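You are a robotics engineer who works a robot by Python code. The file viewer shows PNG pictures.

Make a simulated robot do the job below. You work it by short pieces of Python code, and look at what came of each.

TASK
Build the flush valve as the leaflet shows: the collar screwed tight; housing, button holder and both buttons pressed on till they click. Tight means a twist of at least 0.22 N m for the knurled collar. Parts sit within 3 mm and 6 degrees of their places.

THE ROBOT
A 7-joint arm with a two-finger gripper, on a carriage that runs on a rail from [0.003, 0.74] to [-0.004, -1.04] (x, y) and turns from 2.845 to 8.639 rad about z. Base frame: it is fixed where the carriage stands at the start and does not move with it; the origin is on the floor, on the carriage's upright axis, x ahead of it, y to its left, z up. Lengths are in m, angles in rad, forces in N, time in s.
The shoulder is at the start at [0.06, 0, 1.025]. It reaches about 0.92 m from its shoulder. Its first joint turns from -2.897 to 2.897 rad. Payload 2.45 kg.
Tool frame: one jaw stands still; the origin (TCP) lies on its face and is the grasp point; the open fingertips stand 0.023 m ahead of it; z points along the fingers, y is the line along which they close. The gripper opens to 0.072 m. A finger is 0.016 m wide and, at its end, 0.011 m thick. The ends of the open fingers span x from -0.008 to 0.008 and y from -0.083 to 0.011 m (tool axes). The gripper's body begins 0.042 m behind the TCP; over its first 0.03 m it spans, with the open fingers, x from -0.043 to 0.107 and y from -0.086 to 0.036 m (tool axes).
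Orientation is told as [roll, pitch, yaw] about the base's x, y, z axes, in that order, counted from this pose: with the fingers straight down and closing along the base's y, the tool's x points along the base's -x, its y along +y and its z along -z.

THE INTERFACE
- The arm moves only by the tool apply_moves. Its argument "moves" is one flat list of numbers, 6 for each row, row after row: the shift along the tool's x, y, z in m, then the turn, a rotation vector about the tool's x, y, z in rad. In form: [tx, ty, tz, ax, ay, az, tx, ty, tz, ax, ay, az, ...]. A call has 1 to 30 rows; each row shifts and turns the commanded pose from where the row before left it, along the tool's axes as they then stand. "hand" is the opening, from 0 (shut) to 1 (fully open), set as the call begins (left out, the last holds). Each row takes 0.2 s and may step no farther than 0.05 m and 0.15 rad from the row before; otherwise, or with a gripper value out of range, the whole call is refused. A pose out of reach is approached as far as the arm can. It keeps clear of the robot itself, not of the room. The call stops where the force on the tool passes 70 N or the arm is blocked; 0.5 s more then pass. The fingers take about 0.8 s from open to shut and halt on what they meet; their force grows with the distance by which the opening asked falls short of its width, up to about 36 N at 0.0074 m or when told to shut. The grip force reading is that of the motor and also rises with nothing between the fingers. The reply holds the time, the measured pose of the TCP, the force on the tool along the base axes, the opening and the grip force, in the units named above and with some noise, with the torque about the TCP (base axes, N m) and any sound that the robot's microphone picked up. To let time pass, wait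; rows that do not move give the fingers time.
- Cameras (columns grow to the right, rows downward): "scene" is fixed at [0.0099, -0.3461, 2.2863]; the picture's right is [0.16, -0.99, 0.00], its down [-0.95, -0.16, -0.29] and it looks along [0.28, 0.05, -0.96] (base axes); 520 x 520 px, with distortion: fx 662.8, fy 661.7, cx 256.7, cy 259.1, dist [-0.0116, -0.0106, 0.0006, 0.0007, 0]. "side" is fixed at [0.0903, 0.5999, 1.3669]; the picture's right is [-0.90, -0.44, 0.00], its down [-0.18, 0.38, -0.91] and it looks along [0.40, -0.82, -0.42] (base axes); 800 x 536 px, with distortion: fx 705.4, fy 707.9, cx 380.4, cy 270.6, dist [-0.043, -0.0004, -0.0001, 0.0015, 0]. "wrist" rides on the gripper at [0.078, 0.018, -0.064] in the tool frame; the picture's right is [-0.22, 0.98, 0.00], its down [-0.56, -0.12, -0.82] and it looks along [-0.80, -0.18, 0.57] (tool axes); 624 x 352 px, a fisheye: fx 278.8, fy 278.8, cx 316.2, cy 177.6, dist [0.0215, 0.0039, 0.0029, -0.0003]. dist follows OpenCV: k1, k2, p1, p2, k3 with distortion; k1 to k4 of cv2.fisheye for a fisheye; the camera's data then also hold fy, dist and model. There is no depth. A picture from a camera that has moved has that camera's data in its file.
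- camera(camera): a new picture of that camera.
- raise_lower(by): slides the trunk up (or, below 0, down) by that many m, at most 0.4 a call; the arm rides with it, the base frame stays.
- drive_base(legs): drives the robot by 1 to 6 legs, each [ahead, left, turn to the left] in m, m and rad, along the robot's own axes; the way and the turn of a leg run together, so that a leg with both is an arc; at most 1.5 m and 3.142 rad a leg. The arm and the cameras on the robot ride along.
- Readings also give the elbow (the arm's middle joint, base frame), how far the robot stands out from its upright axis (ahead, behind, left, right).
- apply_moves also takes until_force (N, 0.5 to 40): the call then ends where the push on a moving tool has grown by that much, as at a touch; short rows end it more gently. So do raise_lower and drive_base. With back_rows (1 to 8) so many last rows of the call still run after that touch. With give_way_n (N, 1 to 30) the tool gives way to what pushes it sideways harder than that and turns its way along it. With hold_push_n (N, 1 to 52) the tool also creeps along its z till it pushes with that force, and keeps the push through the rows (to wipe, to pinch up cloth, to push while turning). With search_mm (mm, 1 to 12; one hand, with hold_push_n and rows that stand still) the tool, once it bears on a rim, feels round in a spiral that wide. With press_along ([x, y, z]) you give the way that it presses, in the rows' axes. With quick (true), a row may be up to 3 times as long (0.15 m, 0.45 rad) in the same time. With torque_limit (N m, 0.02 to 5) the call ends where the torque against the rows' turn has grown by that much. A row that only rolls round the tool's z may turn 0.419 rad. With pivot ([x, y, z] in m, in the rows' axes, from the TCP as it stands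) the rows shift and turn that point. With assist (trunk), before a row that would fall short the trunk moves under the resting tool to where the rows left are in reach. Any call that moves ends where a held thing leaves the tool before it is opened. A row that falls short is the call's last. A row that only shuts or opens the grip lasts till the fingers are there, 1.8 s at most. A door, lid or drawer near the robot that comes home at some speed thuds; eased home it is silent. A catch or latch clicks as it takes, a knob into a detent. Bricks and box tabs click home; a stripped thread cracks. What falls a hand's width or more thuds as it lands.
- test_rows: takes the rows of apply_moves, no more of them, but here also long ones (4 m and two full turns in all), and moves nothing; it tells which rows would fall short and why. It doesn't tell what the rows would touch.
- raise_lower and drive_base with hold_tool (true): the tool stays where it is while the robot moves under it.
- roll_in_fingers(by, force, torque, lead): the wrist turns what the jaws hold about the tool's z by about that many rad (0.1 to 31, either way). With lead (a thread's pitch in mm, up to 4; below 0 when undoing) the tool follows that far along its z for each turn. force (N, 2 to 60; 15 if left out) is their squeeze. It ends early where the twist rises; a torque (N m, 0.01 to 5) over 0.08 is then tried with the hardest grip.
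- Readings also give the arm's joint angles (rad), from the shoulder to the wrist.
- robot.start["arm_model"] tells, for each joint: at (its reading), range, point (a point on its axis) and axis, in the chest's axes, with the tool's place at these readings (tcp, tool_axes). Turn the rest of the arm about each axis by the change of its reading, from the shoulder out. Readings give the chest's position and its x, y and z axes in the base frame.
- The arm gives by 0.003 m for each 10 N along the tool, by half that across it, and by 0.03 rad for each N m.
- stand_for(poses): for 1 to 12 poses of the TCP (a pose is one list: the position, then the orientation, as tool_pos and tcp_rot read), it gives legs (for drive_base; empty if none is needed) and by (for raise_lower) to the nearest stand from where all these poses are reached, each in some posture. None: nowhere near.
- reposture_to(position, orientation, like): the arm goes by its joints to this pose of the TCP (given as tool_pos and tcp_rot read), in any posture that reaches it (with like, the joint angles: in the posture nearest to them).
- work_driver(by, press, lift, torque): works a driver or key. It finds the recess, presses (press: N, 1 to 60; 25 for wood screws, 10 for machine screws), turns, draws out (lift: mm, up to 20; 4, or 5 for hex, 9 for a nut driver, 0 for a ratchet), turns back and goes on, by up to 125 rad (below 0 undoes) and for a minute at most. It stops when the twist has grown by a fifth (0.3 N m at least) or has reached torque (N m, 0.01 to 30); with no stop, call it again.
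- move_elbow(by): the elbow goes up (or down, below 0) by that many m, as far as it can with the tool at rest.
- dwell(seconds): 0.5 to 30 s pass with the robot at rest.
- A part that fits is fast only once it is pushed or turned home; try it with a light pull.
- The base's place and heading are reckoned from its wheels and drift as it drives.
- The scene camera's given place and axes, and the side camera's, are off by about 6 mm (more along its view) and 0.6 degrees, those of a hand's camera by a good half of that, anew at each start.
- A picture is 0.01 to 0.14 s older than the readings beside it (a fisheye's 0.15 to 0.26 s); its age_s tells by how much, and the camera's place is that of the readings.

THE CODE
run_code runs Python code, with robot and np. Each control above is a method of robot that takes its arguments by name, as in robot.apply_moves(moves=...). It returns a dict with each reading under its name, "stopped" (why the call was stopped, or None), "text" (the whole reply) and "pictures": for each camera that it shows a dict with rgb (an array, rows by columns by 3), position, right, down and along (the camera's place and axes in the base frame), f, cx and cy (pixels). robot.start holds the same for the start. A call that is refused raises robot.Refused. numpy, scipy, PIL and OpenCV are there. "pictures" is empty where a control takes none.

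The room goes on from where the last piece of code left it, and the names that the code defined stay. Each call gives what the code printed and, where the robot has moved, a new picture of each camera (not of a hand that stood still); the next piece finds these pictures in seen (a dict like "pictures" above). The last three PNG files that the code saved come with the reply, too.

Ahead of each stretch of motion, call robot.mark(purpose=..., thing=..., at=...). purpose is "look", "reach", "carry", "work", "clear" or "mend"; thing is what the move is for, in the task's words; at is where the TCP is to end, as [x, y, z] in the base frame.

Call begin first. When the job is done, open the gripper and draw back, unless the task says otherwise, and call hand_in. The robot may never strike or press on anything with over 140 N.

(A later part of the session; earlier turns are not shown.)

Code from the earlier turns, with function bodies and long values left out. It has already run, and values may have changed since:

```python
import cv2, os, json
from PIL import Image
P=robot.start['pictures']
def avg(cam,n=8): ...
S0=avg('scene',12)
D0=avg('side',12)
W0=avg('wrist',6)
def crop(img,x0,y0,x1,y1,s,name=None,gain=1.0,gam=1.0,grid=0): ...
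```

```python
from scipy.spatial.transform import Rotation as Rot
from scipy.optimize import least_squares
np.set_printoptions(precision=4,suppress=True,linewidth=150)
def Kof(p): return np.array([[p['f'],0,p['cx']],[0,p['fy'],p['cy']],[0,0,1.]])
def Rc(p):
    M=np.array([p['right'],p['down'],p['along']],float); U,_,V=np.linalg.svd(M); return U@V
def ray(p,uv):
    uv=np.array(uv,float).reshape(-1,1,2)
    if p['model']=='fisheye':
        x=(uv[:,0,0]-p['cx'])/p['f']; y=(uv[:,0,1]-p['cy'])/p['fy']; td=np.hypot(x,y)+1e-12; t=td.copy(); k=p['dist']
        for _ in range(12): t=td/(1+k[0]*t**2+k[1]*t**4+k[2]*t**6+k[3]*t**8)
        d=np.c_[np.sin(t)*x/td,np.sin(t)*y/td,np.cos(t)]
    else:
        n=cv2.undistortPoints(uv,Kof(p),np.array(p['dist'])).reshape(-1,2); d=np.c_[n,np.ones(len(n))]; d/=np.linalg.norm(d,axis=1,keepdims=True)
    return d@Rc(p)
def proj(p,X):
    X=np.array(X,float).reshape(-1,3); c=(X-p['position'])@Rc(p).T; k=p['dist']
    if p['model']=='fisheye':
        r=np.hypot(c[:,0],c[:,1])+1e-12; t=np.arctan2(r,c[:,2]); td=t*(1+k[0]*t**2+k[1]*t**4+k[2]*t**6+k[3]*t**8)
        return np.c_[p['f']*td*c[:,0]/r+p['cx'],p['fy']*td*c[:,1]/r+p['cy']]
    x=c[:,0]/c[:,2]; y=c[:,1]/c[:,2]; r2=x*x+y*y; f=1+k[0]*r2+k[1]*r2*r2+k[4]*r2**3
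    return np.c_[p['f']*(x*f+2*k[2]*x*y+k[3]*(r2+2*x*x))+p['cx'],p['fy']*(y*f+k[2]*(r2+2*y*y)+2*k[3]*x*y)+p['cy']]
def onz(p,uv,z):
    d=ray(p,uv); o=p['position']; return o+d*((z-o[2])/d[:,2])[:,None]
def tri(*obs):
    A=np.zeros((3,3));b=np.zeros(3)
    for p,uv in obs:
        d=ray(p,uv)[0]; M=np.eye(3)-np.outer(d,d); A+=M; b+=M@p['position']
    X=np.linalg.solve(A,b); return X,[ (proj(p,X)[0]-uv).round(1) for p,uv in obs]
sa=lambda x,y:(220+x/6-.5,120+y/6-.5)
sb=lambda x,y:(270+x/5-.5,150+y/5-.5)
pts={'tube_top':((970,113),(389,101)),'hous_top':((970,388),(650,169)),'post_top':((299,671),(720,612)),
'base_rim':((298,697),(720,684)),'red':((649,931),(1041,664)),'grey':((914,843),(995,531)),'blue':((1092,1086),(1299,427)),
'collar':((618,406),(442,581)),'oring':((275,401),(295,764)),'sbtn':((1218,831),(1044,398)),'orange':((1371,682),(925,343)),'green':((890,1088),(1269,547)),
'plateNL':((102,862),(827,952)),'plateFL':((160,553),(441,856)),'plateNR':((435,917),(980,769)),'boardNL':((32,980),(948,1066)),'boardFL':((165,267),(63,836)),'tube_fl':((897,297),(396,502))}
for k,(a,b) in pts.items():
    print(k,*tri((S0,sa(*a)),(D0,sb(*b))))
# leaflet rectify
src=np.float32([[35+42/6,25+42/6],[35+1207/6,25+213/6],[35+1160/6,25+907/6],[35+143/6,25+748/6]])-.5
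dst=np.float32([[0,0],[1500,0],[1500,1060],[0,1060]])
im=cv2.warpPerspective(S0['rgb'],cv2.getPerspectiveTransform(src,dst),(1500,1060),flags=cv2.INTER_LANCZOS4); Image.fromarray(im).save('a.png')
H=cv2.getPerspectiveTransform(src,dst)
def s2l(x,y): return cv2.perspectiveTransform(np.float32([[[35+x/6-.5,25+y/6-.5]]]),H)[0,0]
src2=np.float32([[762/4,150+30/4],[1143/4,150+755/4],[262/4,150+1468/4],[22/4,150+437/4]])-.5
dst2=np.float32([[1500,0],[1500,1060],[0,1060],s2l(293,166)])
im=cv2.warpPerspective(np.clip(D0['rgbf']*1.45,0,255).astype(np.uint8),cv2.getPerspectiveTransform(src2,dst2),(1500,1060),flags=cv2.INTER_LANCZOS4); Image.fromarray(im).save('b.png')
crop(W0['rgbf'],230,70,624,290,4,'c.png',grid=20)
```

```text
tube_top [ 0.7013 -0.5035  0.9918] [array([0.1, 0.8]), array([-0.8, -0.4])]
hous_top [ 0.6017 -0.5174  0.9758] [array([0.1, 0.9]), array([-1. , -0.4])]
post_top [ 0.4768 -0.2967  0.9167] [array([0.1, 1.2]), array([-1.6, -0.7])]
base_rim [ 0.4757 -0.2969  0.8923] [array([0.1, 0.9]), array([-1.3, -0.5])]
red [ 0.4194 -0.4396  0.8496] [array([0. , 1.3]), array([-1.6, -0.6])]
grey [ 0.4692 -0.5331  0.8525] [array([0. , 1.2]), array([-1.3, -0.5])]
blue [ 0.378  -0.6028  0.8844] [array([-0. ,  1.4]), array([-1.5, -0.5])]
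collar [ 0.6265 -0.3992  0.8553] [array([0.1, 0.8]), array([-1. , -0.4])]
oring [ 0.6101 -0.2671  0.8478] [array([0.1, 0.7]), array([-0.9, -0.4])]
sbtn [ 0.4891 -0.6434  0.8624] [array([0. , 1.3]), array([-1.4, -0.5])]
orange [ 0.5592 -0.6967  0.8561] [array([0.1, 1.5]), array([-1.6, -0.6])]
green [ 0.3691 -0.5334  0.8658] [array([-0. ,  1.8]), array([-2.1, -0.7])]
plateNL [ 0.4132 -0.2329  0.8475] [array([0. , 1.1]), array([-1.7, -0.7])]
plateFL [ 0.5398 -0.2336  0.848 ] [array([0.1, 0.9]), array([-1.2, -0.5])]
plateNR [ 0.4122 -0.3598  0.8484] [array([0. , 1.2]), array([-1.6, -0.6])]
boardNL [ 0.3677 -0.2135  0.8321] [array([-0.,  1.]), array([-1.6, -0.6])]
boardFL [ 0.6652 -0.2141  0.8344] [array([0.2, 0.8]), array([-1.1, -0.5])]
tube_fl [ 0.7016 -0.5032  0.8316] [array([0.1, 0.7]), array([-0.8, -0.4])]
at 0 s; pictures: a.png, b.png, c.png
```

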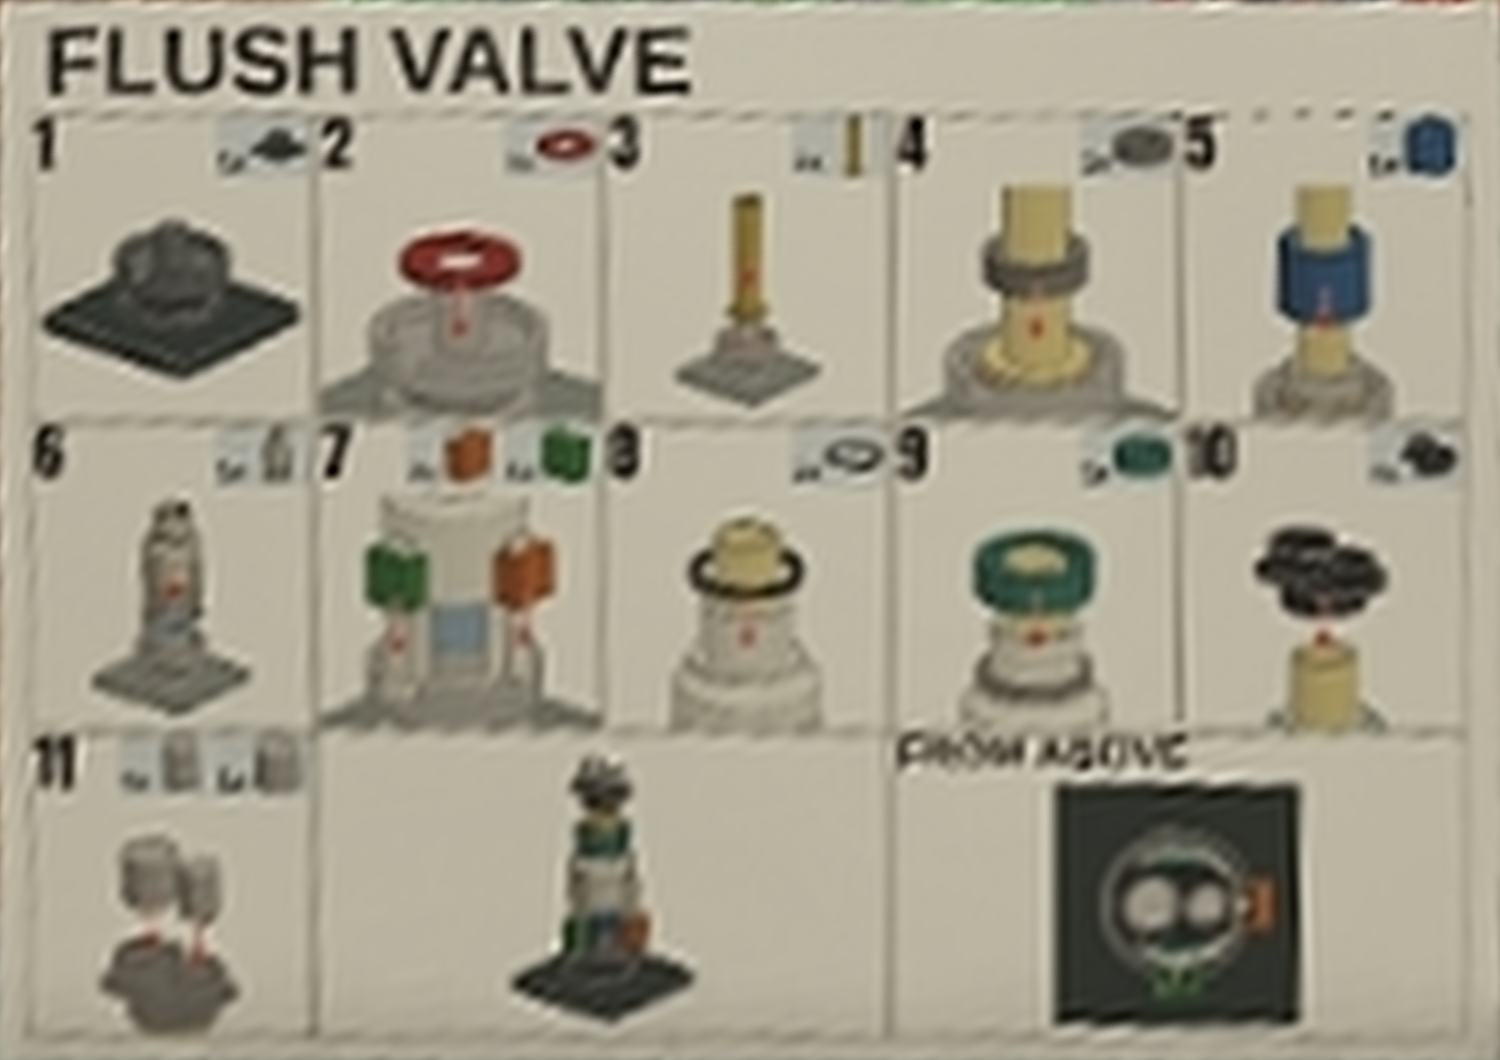

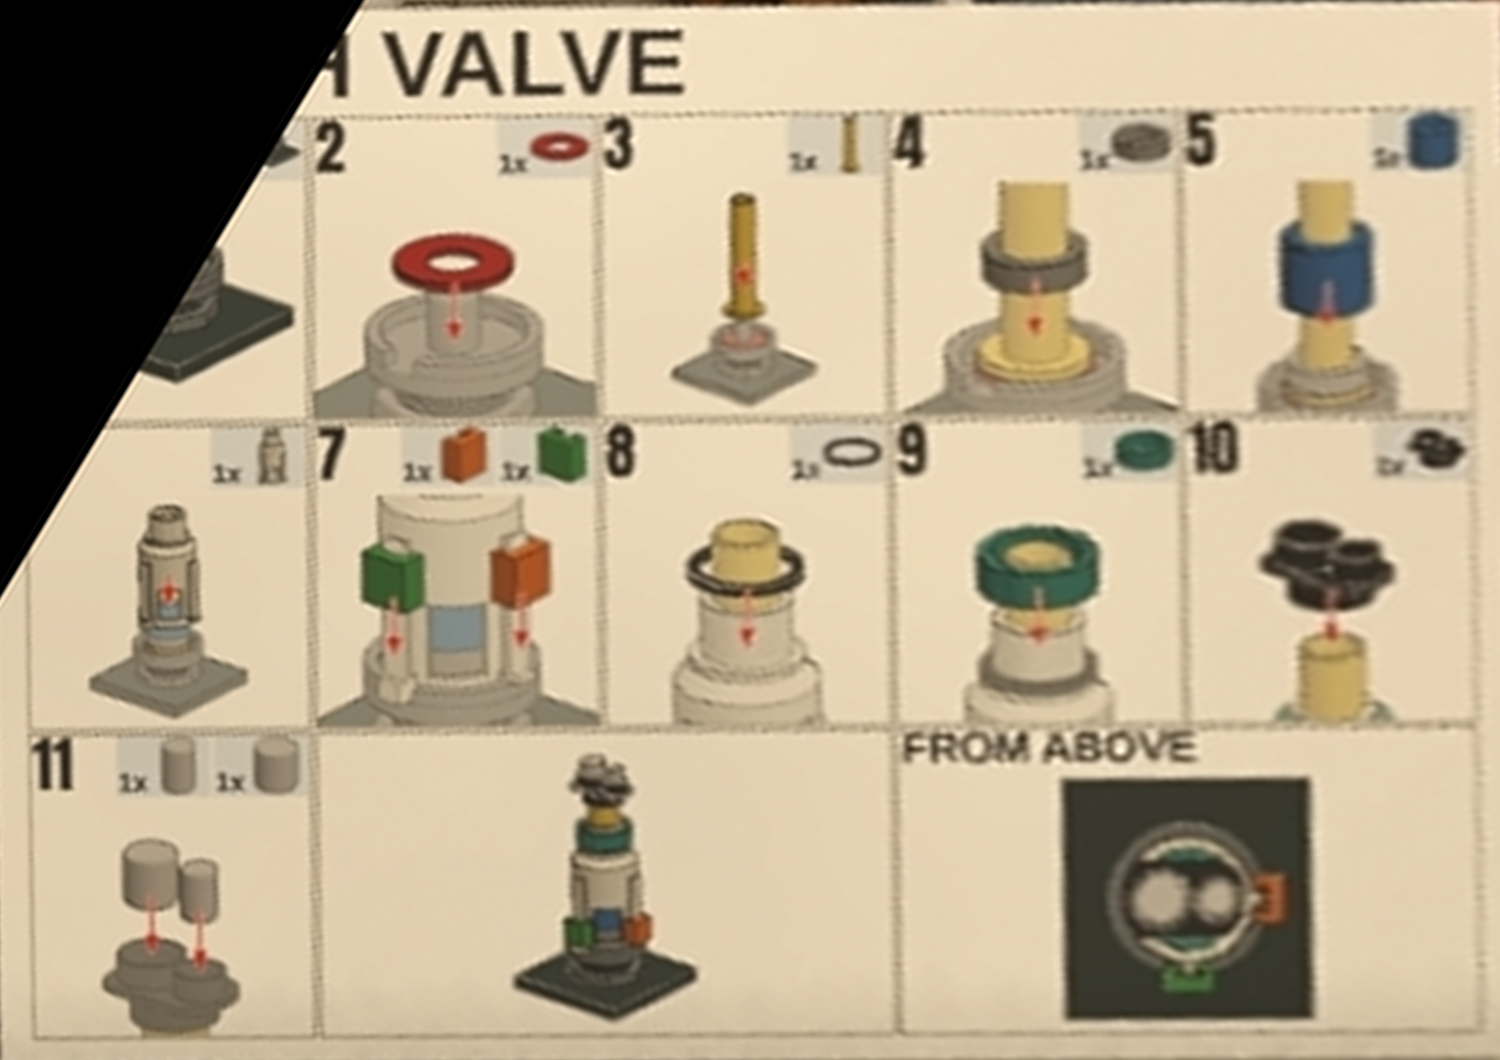

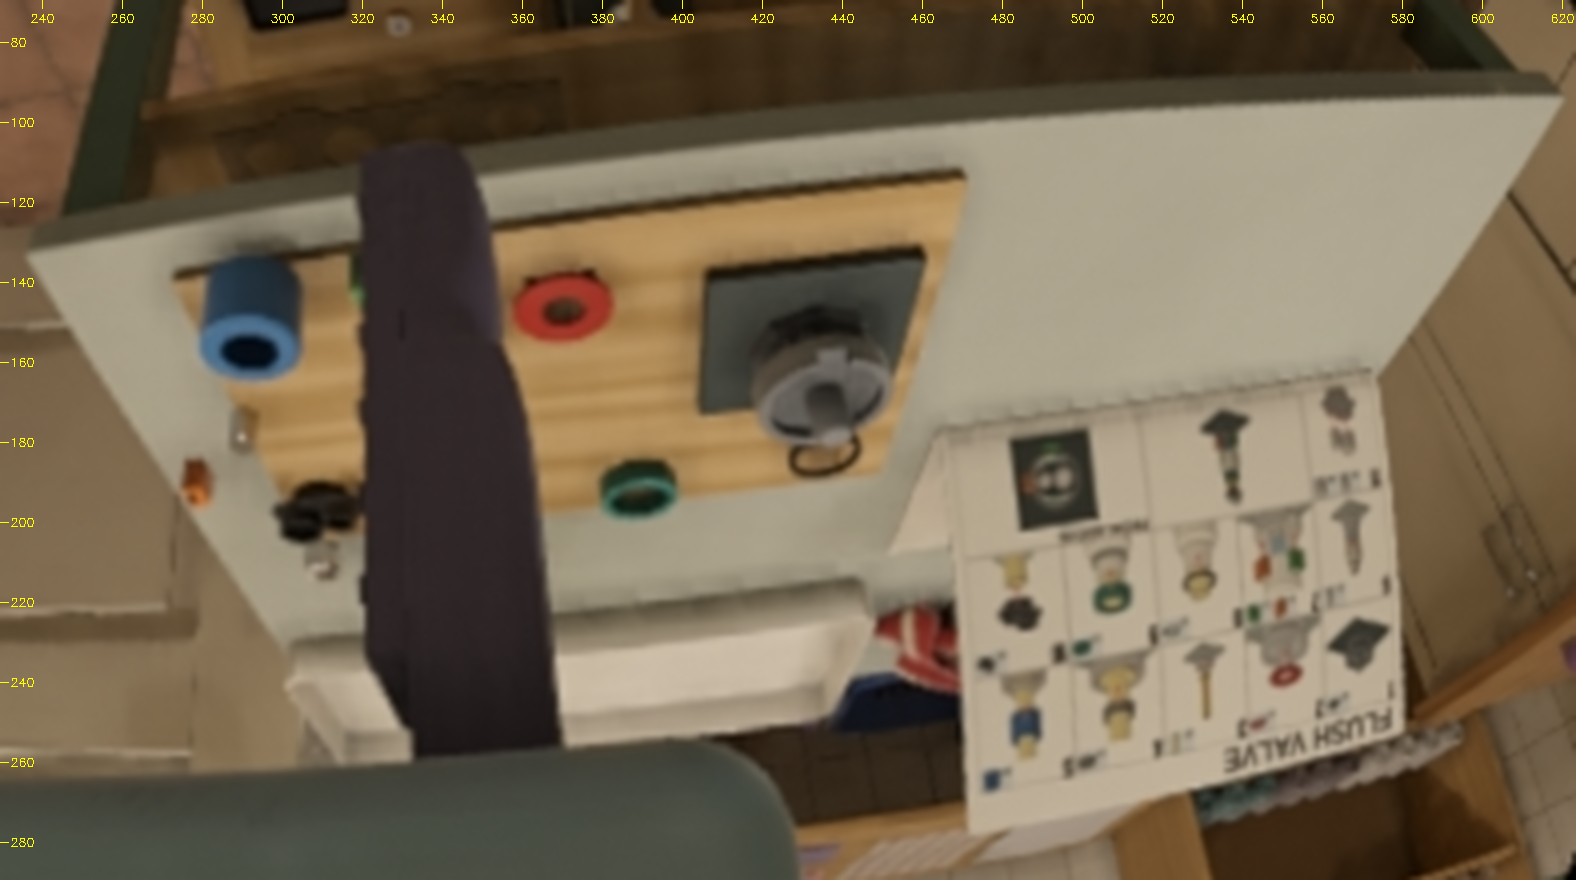

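```python
r=robot.camera(camera='wrist'); print(r.keys()); print(r['text'])
for i in range(5):
    r=robot.camera(camera='wrist'); p=r['pictures']['wrist']; print(p['position'],p['along'],p['right'],r.get('tool_pos'),r.get('time_s'))
R0=np.diag([-1.,1,-1])
def R_rpy(rpy): return Rot.from_euler('xyz',rpy).as_matrix()@R0
def rpy_R(R): return Rot.from_matrix(R@R0.T).as_euler('xyz')
def Ryt(yaw,tilt=0):
    # tilt>0: camera side goes up
    return Rot.from_euler('z',np.radians(yaw)).as_matrix()@R0@Rot.from_euler('y',np.radians(tilt)).as_matrix()
print(Ryt(0,30))
AM=robot.start['arm_model']; q0=np.array(AM['at']); AP=np.array(AM['point']); AX=np.array(AM['axis']); AX/=np.linalg.norm(AX,axis=1,keepdims=True); QR=np.array(AM['range'])
def fk(q,full=False):
    R=np.eye(3);t=np.zeros(3);ps=[]
    for i in range(7):
        ps.append(R@AP[i]+t)
        Ri=Rot.from_rotvec(AX[i]*(q[i]-q0[i])).as_matrix(); t=R@(AP[i]-Ri@AP[i])+t; R=R@Ri
    out=(R@np.array(AM['tcp'])+t,R@np.array(AM['tool_axes']).T)
    return out+(np.array(ps),) if full else out
def ik(p,R,qi,chest):
    def f(q):
        a,b=fk(q); return np.r_[(a+chest-p)*10,Rot.from_matrix(b@R.T).as_rotvec()*2,0.01*(q-qi),0.02*q[2]]
    s=least_squares(f,np.clip(qi,QR[:,0]+1e-3,QR[:,1]-1e-3),bounds=(QR[:,0],QR[:,1])); return s.x,np.linalg.norm(s.fun[:6])
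poses=[[0.42,-0.41,0.865,0,0,0],[0.476,-0.27,0.92,0,0,0],[0.70,-0.49,0.98,0,0,0],[0.476,-0.28,1.22,0,0,0],[0.68,-0.63,0.85,0,0,0],[0.56,-0.70,0.86,0,0,-1.57],[0.37,-0.52,0.86,0,0,0]]
print(robot.stand_for(poses=poses)['text'])
for by in(-0.3,-0.4,-0.5):
  print(by)
  for P_ in poses:
    print(ik(np.array(P_[:3]),R_rpy(P_[3:]),np.array([0,.5,0,1.5,-.5,1.5,-.6]),np.array([0,by,1.025])))
```

```text
dict_keys(['stopped', 'text', 'taken', 'pictures'])
taken
[-0.0511 -0.4554  1.2437] [ 0.7988 -0.1796 -0.5743] [ 0.2186  0.9758 -0.0012] None None
[-0.0511 -0.4554  1.2437] [ 0.7988 -0.1796 -0.5743] [ 0.2186  0.9758 -0.0012] None None
[-0.0511 -0.4554  1.2437] [ 0.7988 -0.1796 -0.5743] [ 0.2186  0.9758 -0.0012] None None
[-0.0511 -0.4554  1.2437] [ 0.7988 -0.1796 -0.5743] [ 0.2186  0.9758 -0.0012] None None
[-0.0511 -0.4554  1.2437] [ 0.7988 -0.1796 -0.5743] [ 0.2186  0.9758 -0.0012] None None
[[-0.866  0.    -0.5  ]
 [ 0.     1.     0.   ]
 [ 0.5    0.    -0.866]]
legs: [[-0.0017, -0.45, 0.0]]
by: 0.0
-0.3
(array([ 0.3071,  0.5648,  0.0128,  2.2951, -0.1071,  0.3258, -0.3541]), np.float64(0.00015310842288344405))
(array([-0.0821,  0.4895, -0.0129,  2.139 , -0.1399,  0.5949, -0.092 ]), np.float64(0.00012863531855538936))
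(array([ 0.2883,  0.9364, -0.0009,  0.9782, -0.4182,  1.4546, -0.7078]), np.float64(6.907398210186559e-05))
(array([-0.0446,  0.1306,  0.0036,  1.6217, -0.5026,  1.6638, -0.4536]), np.float64(1.646215698459205e-05))
(array([ 0.4932,  1.2048,  0.0115,  0.8047, -0.3878,  1.3358, -0.8597]), np.float64(0.00011770125367075999))
(array([ 0.5998,  1.0041, -0.1451,  1.2393, -0.1309,  1.0632,  0.5101]), np.float64(8.637007687733718e-05))
(array([ 0.6531,  0.5822,  0.0441,  2.2839, -0.17  ,  0.3203, -0.6107]), np.float64(0.00016004694126878707))
-0.4
(array([ 0.0176,  0.5475, -0.0126,  2.3477, -0.0453,  0.2851, -0.1255]), np.float64(0.00016589427040538448))
(array([-0.3153,  0.5189, -0.0162,  2.0755, -0.1476,  0.6349,  0.1255]), np.float64(0.00013865132036642368))
(array([ 0.1391,  0.8684, -0.0015,  1.12  , -0.3839,  1.3621, -0.5255]), np.float64(2.950245665625454e-05))
(array([-0.2561,  0.1717,  0.0292,  1.5682, -0.5142,  1.6803, -0.2232]), np.float64(3.1857471343795344e-05))
(array([ 0.3609,  1.0688,  0.0117,  1.1152, -0.3173,  1.1221, -0.6523]), np.float64(3.408695171677218e-05))
(array([ 0.4289,  0.8843, -0.1813,  1.5259, -0.0235,  0.8737,  0.6444]), np.float64(0.00012113961716002806))
(array([ 0.3892,  0.5352,  0.0237,  2.4366, -0.1214,  0.197 , -0.3471]), np.float64(0.00017275204278290943))
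-0.5
(array([-0.2765,  0.5593, -0.0389,  2.3125, -0.002 ,  0.3132,  0.0908]), np.float64(0.0001773081181302895))
(array([-0.5177,  0.5831, -0.0173,  1.9367, -0.1705,  0.7224,  0.3035]), np.float64(0.00014137836777879803))
(array([-0.0165,  0.8502, -0.002 ,  1.1576, -0.375 ,  1.3379, -0.3619]), np.float64(2.4221015592433012e-05))
(array([-0.4568,  0.2679,  0.039 ,  1.4351, -0.541 ,  1.7296, -0.0346]), np.float64(4.408324826241116e-05))
(array([ 0.211 ,  0.9986,  0.008 ,  1.2778, -0.279 ,  1.0108, -0.4708]), np.float64(4.1127592158332034e-05))
(array([ 0.2398,  0.8074, -0.209 ,  1.7166,  0.0583,  0.7482,  0.7876]), np.float64(0.0001491286499245448))
(array([ 0.0598,  0.5171, -0.0057,  2.5047, -0.0121,  0.1385, -0.1218]), np.float64(0.0001904341330960413))
at 0 s; pictures: scene, wrist, side
```

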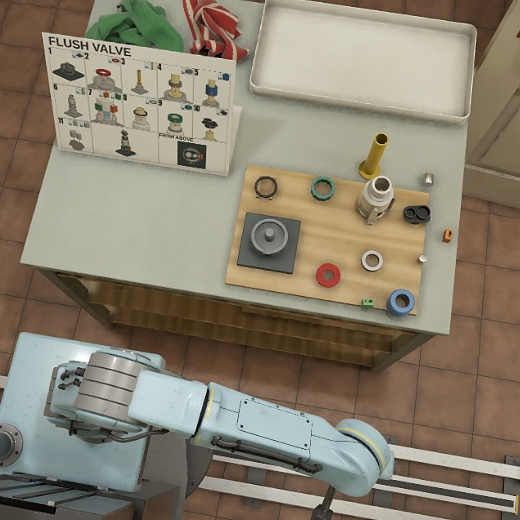

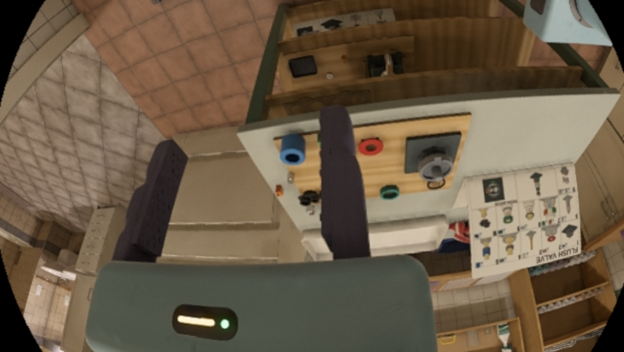

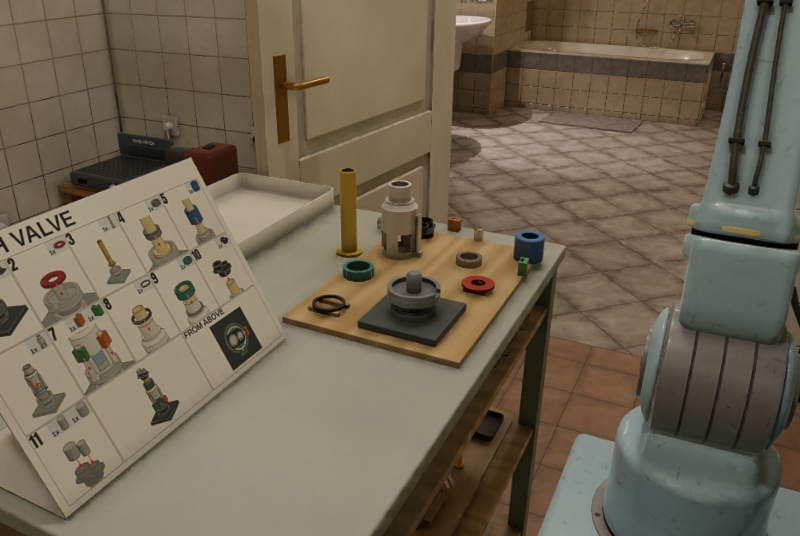

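```python
from scipy.spatial.transform import Slerp
LAST=dict(robot.start); LOG=[]
def meas(r=None):
    r=r or LAST; return np.array(r['tool_pos'],float),R_rpy(r['tcp_rot'])
CMD=list(meas())
def show(r):
    global LAST
    LAST=r; p,R=meas(r); LOG.append((r['time_s'],p,R,CMD[0].copy(),CMD[1].copy(),r.get('joint angles')))
    skip=('elbow','trunk','robot x','stands','chest axes','time_s')
    print(' | '.join(l for l in r['text'].split('\n') if not l.startswith(skip)))
    print('   meas-cmd mm',((p-CMD[0])*1e3).round(1),'deg',np.degrees(Rot.from_matrix(R@CMD[1].T).as_rotvec()).round(2))
def plan(wps,v=0.2,w=0.65,blend=0.04,start=None,ease=True):
    p0,R0_=start or CMD
    ps=[np.array(p0,float)]+[np.array(a,float) for a,b in wps]; Rs=[R0_]
    for a,b in wps: Rs.append(Rs[-1] if b is None else b)
    T=[0]
    for i in range(len(wps)):
        T.append(T[-1]+max(np.linalg.norm(ps[i+1]-ps[i])/v,Rot.from_matrix(Rs[i+1]@Rs[i].T).magnitude()/w,1e-3))
    T=np.array(T); ps=np.array(ps); sl=Slerp(T,Rot.from_matrix(np.array(Rs)))
    ta=min(0.4,T[-1]) if ease else 0
    n=max(1,int(np.ceil((T[-1]+ta)/0.2))); tt=(np.arange(n)+.5)*0.2
    sp=np.minimum(1,np.minimum(tt,n*.2-tt)/ta) if ease else np.ones(n)
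    s=np.cumsum(sp)/sp.sum()*T[-1]; s[-1]=T[-1]
    out=[]
    for u in s:
        h=min(blend/v,u,T[-1]-u); us=np.clip(u+np.linspace(-h,h,9),0,T[-1])
        out.append((np.array([np.interp(us,T,ps[:,k]).mean() for k in range(3)]),sl(us).mean().as_matrix()))
    return out
def rows_of(poses,start=None):
    p,R=start or CMD; rows=[]
    for a,b in poses:
        rows.append(np.r_[R.T@(a-p),Rot.from_matrix(R.T@b).as_rotvec()]); p,R=a,b
    return np.array(rows)
def go(wps,v=0.2,w=0.65,blend=0.04,still=0,ease=True,test=False,**kw):
    poses=plan(wps,v,w,blend,ease=ease); poses+= [poses[-1]]*still
    if test:
        k=int(np.ceil(len(poses)/30)); pp=poses[::-1][::k][::-1]
        print(len(poses),robot.test_rows(moves=[float(x) for x in rows_of(pp).ravel()])['text']); return
    while poses:
        ch,poses=poses[:30],poses[30:]
        r=robot.apply_moves(moves=[float(x) for x in rows_of(ch).ravel()],**kw)
        if r['stopped']:
            print('STOPPED',r['stopped']); CMD[0]=meas(r)[0]
            CMD[1]=ch[-1][1] if Rot.from_matrix(ch[-1][1]@CMD[1].T).magnitude()<1e-6 else meas(r)[1]
            show(r); return r
        CMD[0],CMD[1]=ch[-1]; show(r)
    return r
def mark(purpose,thing,at): robot.mark(purpose=purpose,thing=thing,at=[float(x) for x in at])
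t=[0.37,-0.41,1.02]
go([(t,Ryt(0))],test=True)
mark('reach','red seal',t)
r=go([(t,Ryt(0))])
r=robot.drive_base(legs=[[-0.0014,-0.35,0.0]],hold_tool=True); print(r['text']); show(r)
```

```text
12 every row is in reach
tool_pos: [0.3715, -0.4075, 1.0219] | tcp_rot: [0.001, 0.001, 0.0] | wrist_force: [-0.1, -0.6, -0.4] | moment: [0.03, 0.0, 0.0] | finger_gap: 0.0721 | grasp_force: 0.1 | joint angles: [0.925, 0.504, 0.009, 1.695, -0.304, 1.103, -1.213] | joints allow a turn about the tool's z of: [6.109, -2.269] | chest position: [0.0003, 0.0007, 1.0248]
   meas-cmd mm [1.5 2.5 1.9] deg [ 0.06  0.06 -0.  ]
time_s: 10.8
tool_pos: [0.3717, -0.4148, 1.0218]
tcp_rot: [0.0, 0.002, -0.007]
wrist_force: [0.5, 1.0, 0.6]
moment: [-0.03, 0.01, 0.02]
finger_gap: 0.0721
grasp_force: 0.2
joint angles: [0.363, 0.105, 0.19, 2.335, -0.244, 0.819, -0.365]
elbow: [0.1317, -0.3752, 1.4256]
trunk travel left (down, up): [-0.508, 0.082]
robot x, y, heading: [0.0003, -0.3564, -0.01]
stands out: [0.43, 0.228, 1.304, 0.897]
chest position: [-0.0027, -0.3543, 1.0249]
chest axes: [[1.0, -0.0062, -0.0001], [0.0062, 1.0, 0.0], [0.0001, 0.0, 1.0]]
tool_pos: [0.3717, -0.4148, 1.0218] | tcp_rot: [0.0, 0.002, -0.007] | wrist_force: [0.5, 1.0, 0.6] | moment: [-0.03, 0.01, 0.02] | finger_gap: 0.0721 | grasp_force: 0.2 | joint angles: [0.363, 0.105, 0.19, 2.335, -0.244, 0.819, -0.365] | chest position: [-0.0027, -0.3543, 1.0249]
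   meas-cmd mm [ 1.7 -4.8  1.8] deg [ 0.    0.11 -0.4 ]
at 11 s; pictures: scene, wrist, side
```

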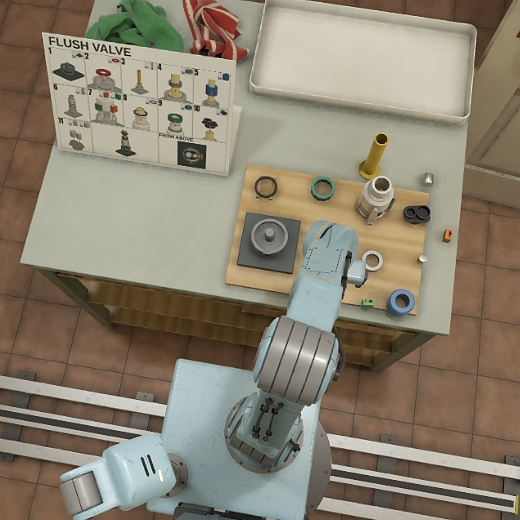

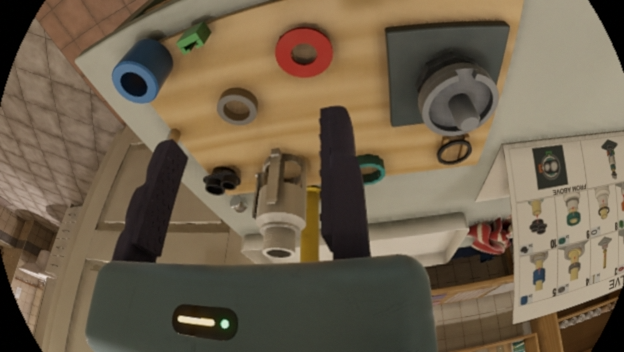

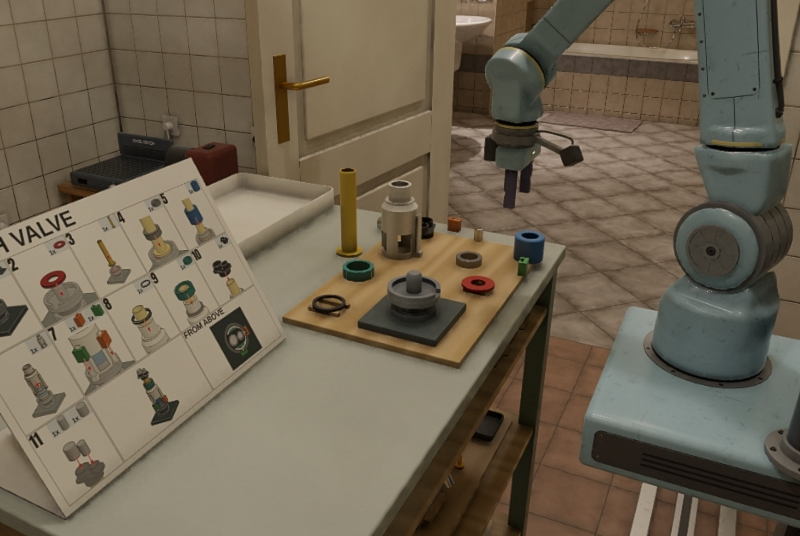

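```python
CMD[:]=meas()
def wshot(n=6):
    q=avg('wrist',n); q['tcp'],q['R']=meas(); q['cmd']=(CMD[0].copy(),CMD[1].copy()); q['gap']=LAST['finger_gap']; q['q']=LAST['joint angles']; return q
W0['tcp'],W0['R']=meas(robot.start)
W1=wshot(8); D1=avg('side',8)
for W in (W0,W1):
    print(W['R'].T@(W['position']-W['tcp']), Rc(W)@W['R'])
a,b=fk(np.array(LAST['joint angles'])); C=np.array(LAST['chest axes']).T; print(C@a+LAST['chest position'],rpy_R(C@b))
crop(D1['rgbf'],460,30,610,220,7,'a.png',gain=1.5,gam=.8,grid=10)
crop(W1['rgbf'],90,0,360,280,5,'b.png',gain=1.2,gam=.8,grid=20)
crop(W1['rgbf'],340,0,624,280,5,'c.png',gain=1.2,gam=.8,grid=20)
```

```text
[ 0.079   0.018  -0.0658] [[-0.2186  0.9758  0.002 ]
 [-0.5598 -0.1237 -0.8193]
 [-0.7993 -0.1802  0.5733]]
[ 0.0801  0.0159 -0.0629] [[-0.2182  0.9759  0.0015]
 [-0.5578 -0.1235 -0.8207]
 [-0.8008 -0.1799  0.5713]]
[ 0.3702 -0.4151  1.0206] [ 0.0003  0.0003 -0.0058]
at 11 s; pictures: a.png, b.png, c.png
```

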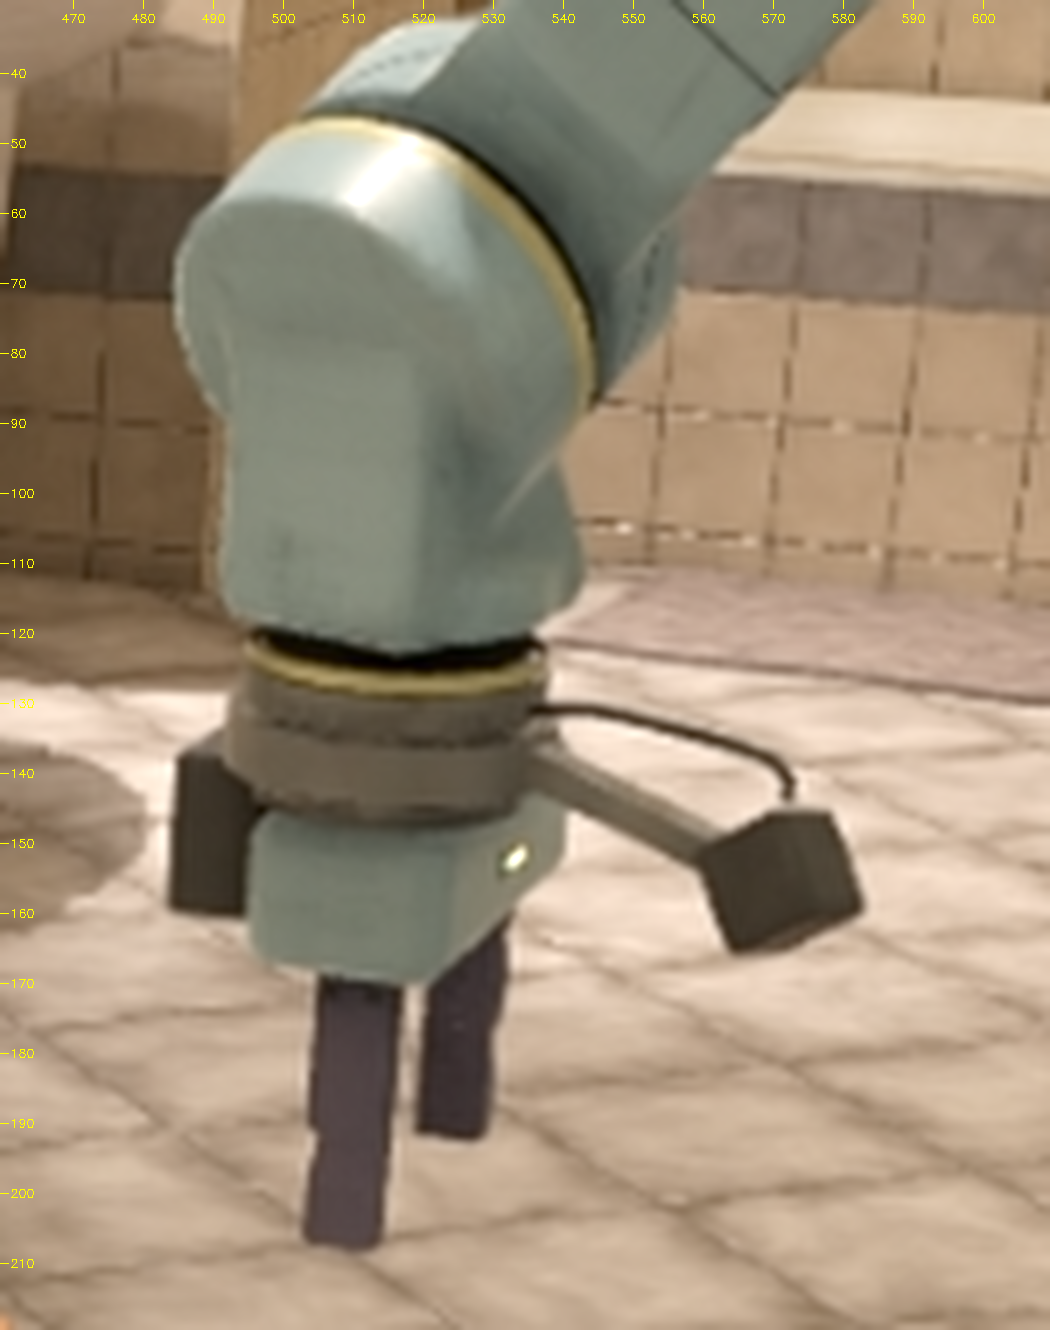

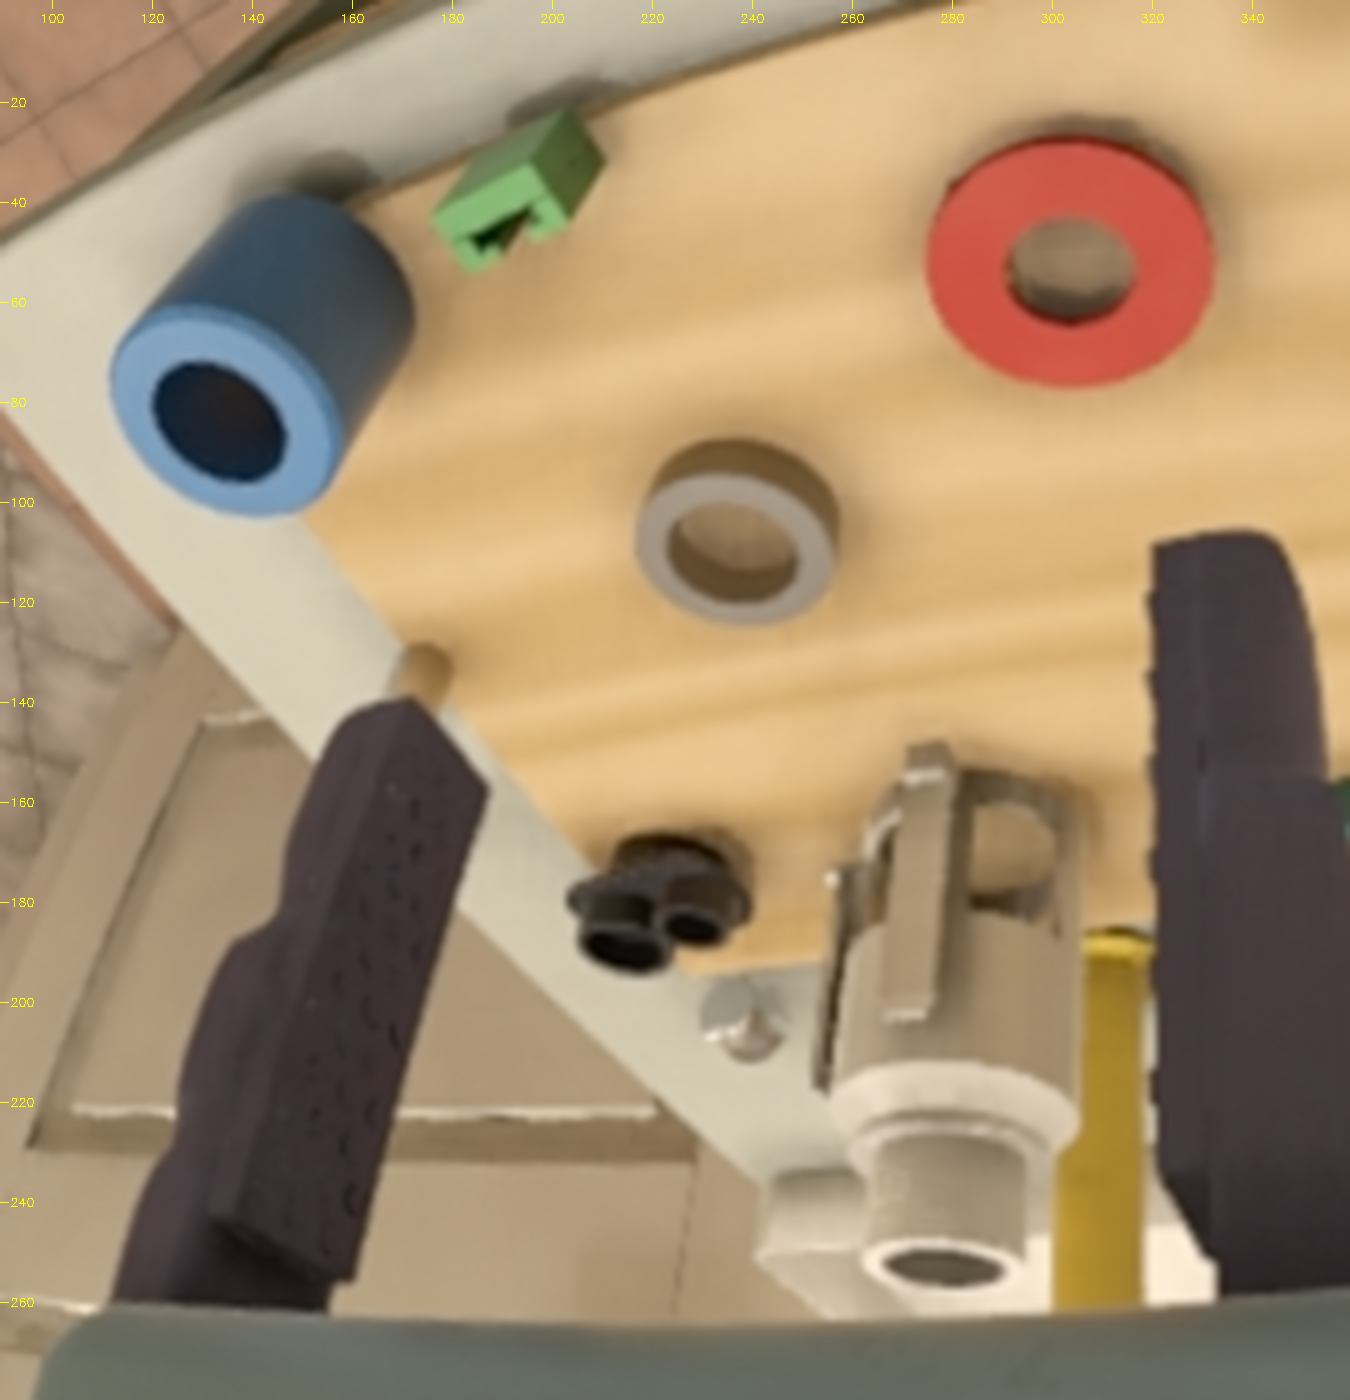

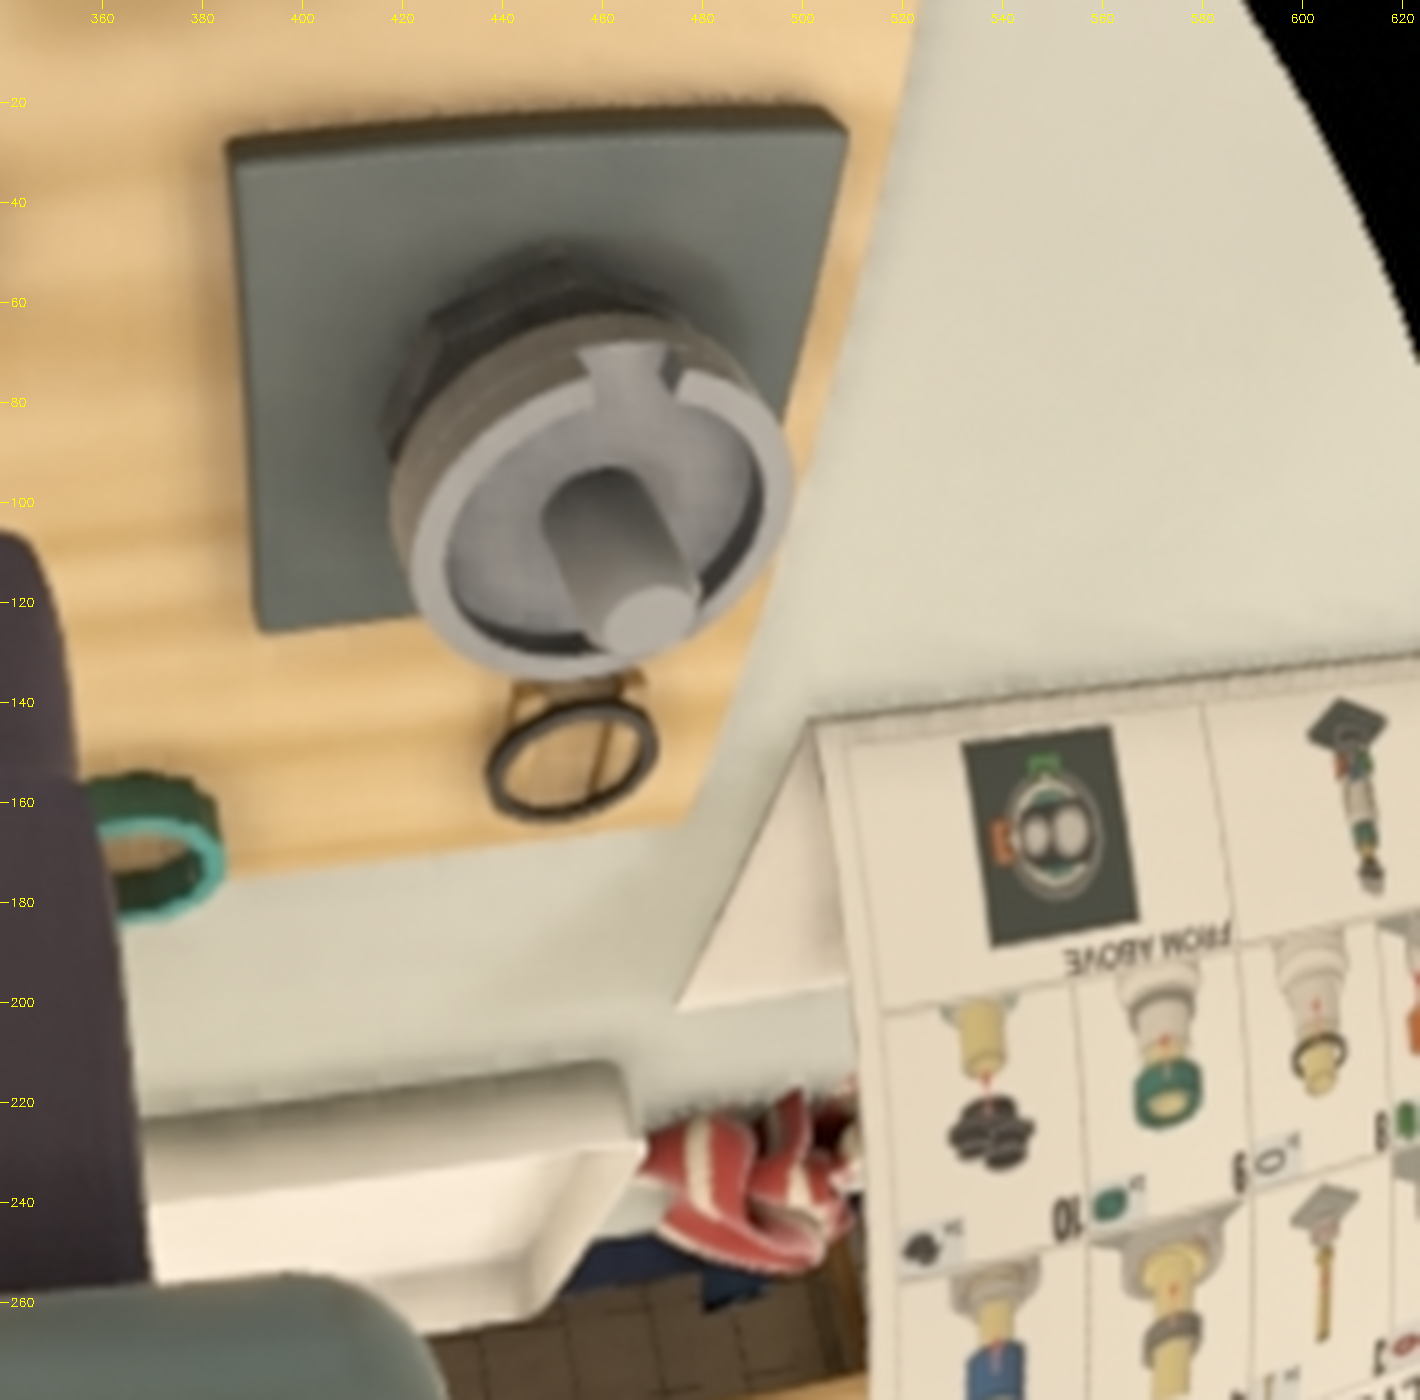

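```python
T_=[]
for i in range(5):
    r=robot.dwell(seconds=0.5); p=robot.camera(camera='wrist')['pictures']['wrist']
    print(r['tool_pos'],r['tcp_rot'],r['joint angles'],r['chest position'],r['chest axes'][0],p['position'],p['along'],r['wrist_force'])
print(W1['position'],W1['along'])
```

```text
[0.3716, -0.4149, 1.0217] [0.0, 0.0, -0.006] [0.363, 0.105, 0.19, 2.335, -0.244, 0.819, -0.365] [-0.0028, -0.3544, 1.0249] [1.0, -0.0062, 0.0] [ 0.2917 -0.3984  1.0849] [ 0.7983 -0.1853 -0.573 ] [0.0, 0.9, 0.5]
[0.3716, -0.4149, 1.0217] [0.0, 0.0, -0.006] [0.363, 0.105, 0.19, 2.335, -0.244, 0.819, -0.365] [-0.0028, -0.3544, 1.0249] [1.0, -0.0062, 0.0] [ 0.2917 -0.3984  1.0849] [ 0.7983 -0.1854 -0.573 ] [-0.2, -0.5, 0.3]
[0.3716, -0.4149, 1.0217] [0.0, 0.0, -0.006] [0.363, 0.105, 0.19, 2.335, -0.244, 0.819, -0.365] [-0.0028, -0.3544, 1.0249] [1.0, -0.0062, 0.0] [ 0.2917 -0.3984  1.0849] [ 0.7983 -0.1854 -0.573 ] [0.1, -0.2, 0.8]
[0.3716, -0.4149, 1.0217] [0.0, 0.0, -0.006] [0.363, 0.105, 0.19, 2.335, -0.244, 0.819, -0.365] [-0.0028, -0.3544, 1.0249] [1.0, -0.0062, 0.0] [ 0.2917 -0.3984  1.0849] [ 0.7983 -0.1854 -0.573 ] [-0.1, -0.1, 0.4]
[0.3716, -0.4149, 1.0217] [0.0, 0.0, -0.006] [0.363, 0.105, 0.19, 2.335, -0.244, 0.819, -0.365] [-0.0028, -0.3544, 1.0249] [1.0, -0.0062, 0.0] [ 0.2917 -0.3984  1.0849] [ 0.7983 -0.1854 -0.573 ] [0.2, 0.9, 0.0]
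[ 0.2918 -0.3983  1.0849] [ 0.7983 -0.1855 -0.5729]
at 13 s; pictures: scene, wrist, side
```

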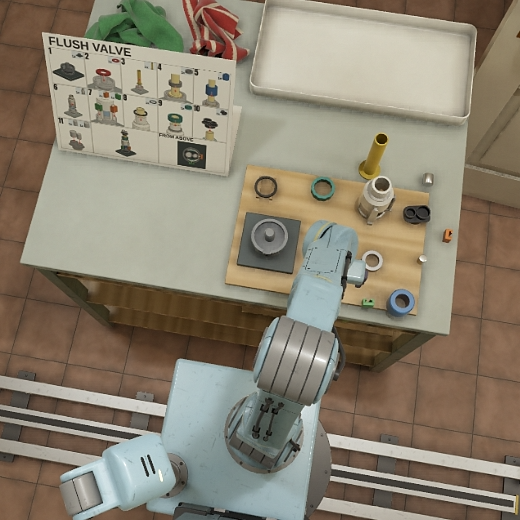

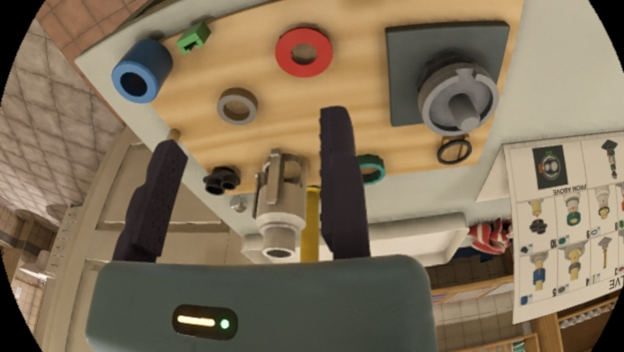

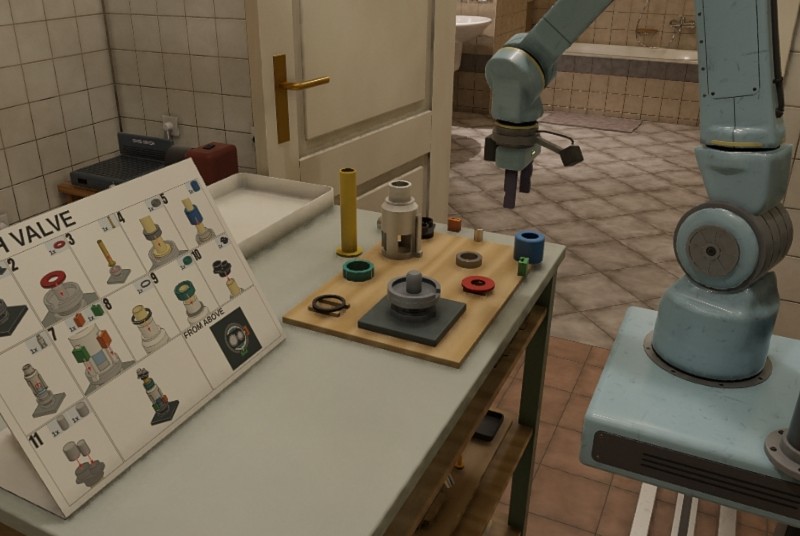

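```python
LAST=r; CMD[:]=meas(); W1['tcp'],W1['R']=meas()
a,b=fk(np.array([0.925, 0.504, 0.009, 1.695, -0.304, 1.103, -1.213])); print(a+[0.0003,0.0007,1.0248],rpy_R(b))
HC={k:W1[k] for k in('f','fy','cx','cy','dist','model')}
M=Rc(W0)@W0['R']; HC.update(position=np.array([0.078,0.018,-0.064]),right=M[0],down=M[1],along=M[2])
def overlay(p,curves,x0,y0,x1,y1,s,name=None,cam=None,gain=1.2,gam=.8,dots=None,grid=10):
    im=np.ascontiguousarray(crop(p.get('rgbf',p['rgb']),x0,y0,x1,y1,s,gain=gain,gam=gam,grid=grid))
    cols=[(255,0,255),(0,255,255),(0,255,0),(255,60,0),(0,80,255)]
    for i,c in enumerate(curves):
        uv=(proj(cam or p,c)-[x0,y0]+.5)*s-.5
        cv2.polylines(im,[np.round(np.clip(uv,-1e4,1e4)*16).astype(np.int32)],False,cols[i%5],1,cv2.LINE_AA,4)
    if dots is not None:
        for u in (np.array(dots)-[x0,y0]+.5)*s-.5: cv2.circle(im,(int(round(u[0])),int(round(u[1]))),1,(255,255,0),-1)
    if name: Image.fromarray(im).save(name)
    return im
def face(y): return np.array([[.008,y,z] for z in np.linspace(-.04,.023,12)]+[[-.008,y,z] for z in np.linspace(.023,-.04,12)])
overlay(W1,[face(0),face(-.0721)],110,90,380,275,5,'a.png',cam=HC,gain=1.6,gam=.7)
crop(W1['rgbf'],120,125,200,270,9,'b.png',gain=2.5,gam=.9,grid=10)
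crop(W1['rgbf'],300,95,380,270,8,'c.png',gain=2.5,gam=.9,grid=10)
pass
```

```text
[ 0.3725 -0.4081  1.0206] [-0.0006 -0.0005  0.0008]
at 13 s; pictures: a.png, b.png, c.png
```

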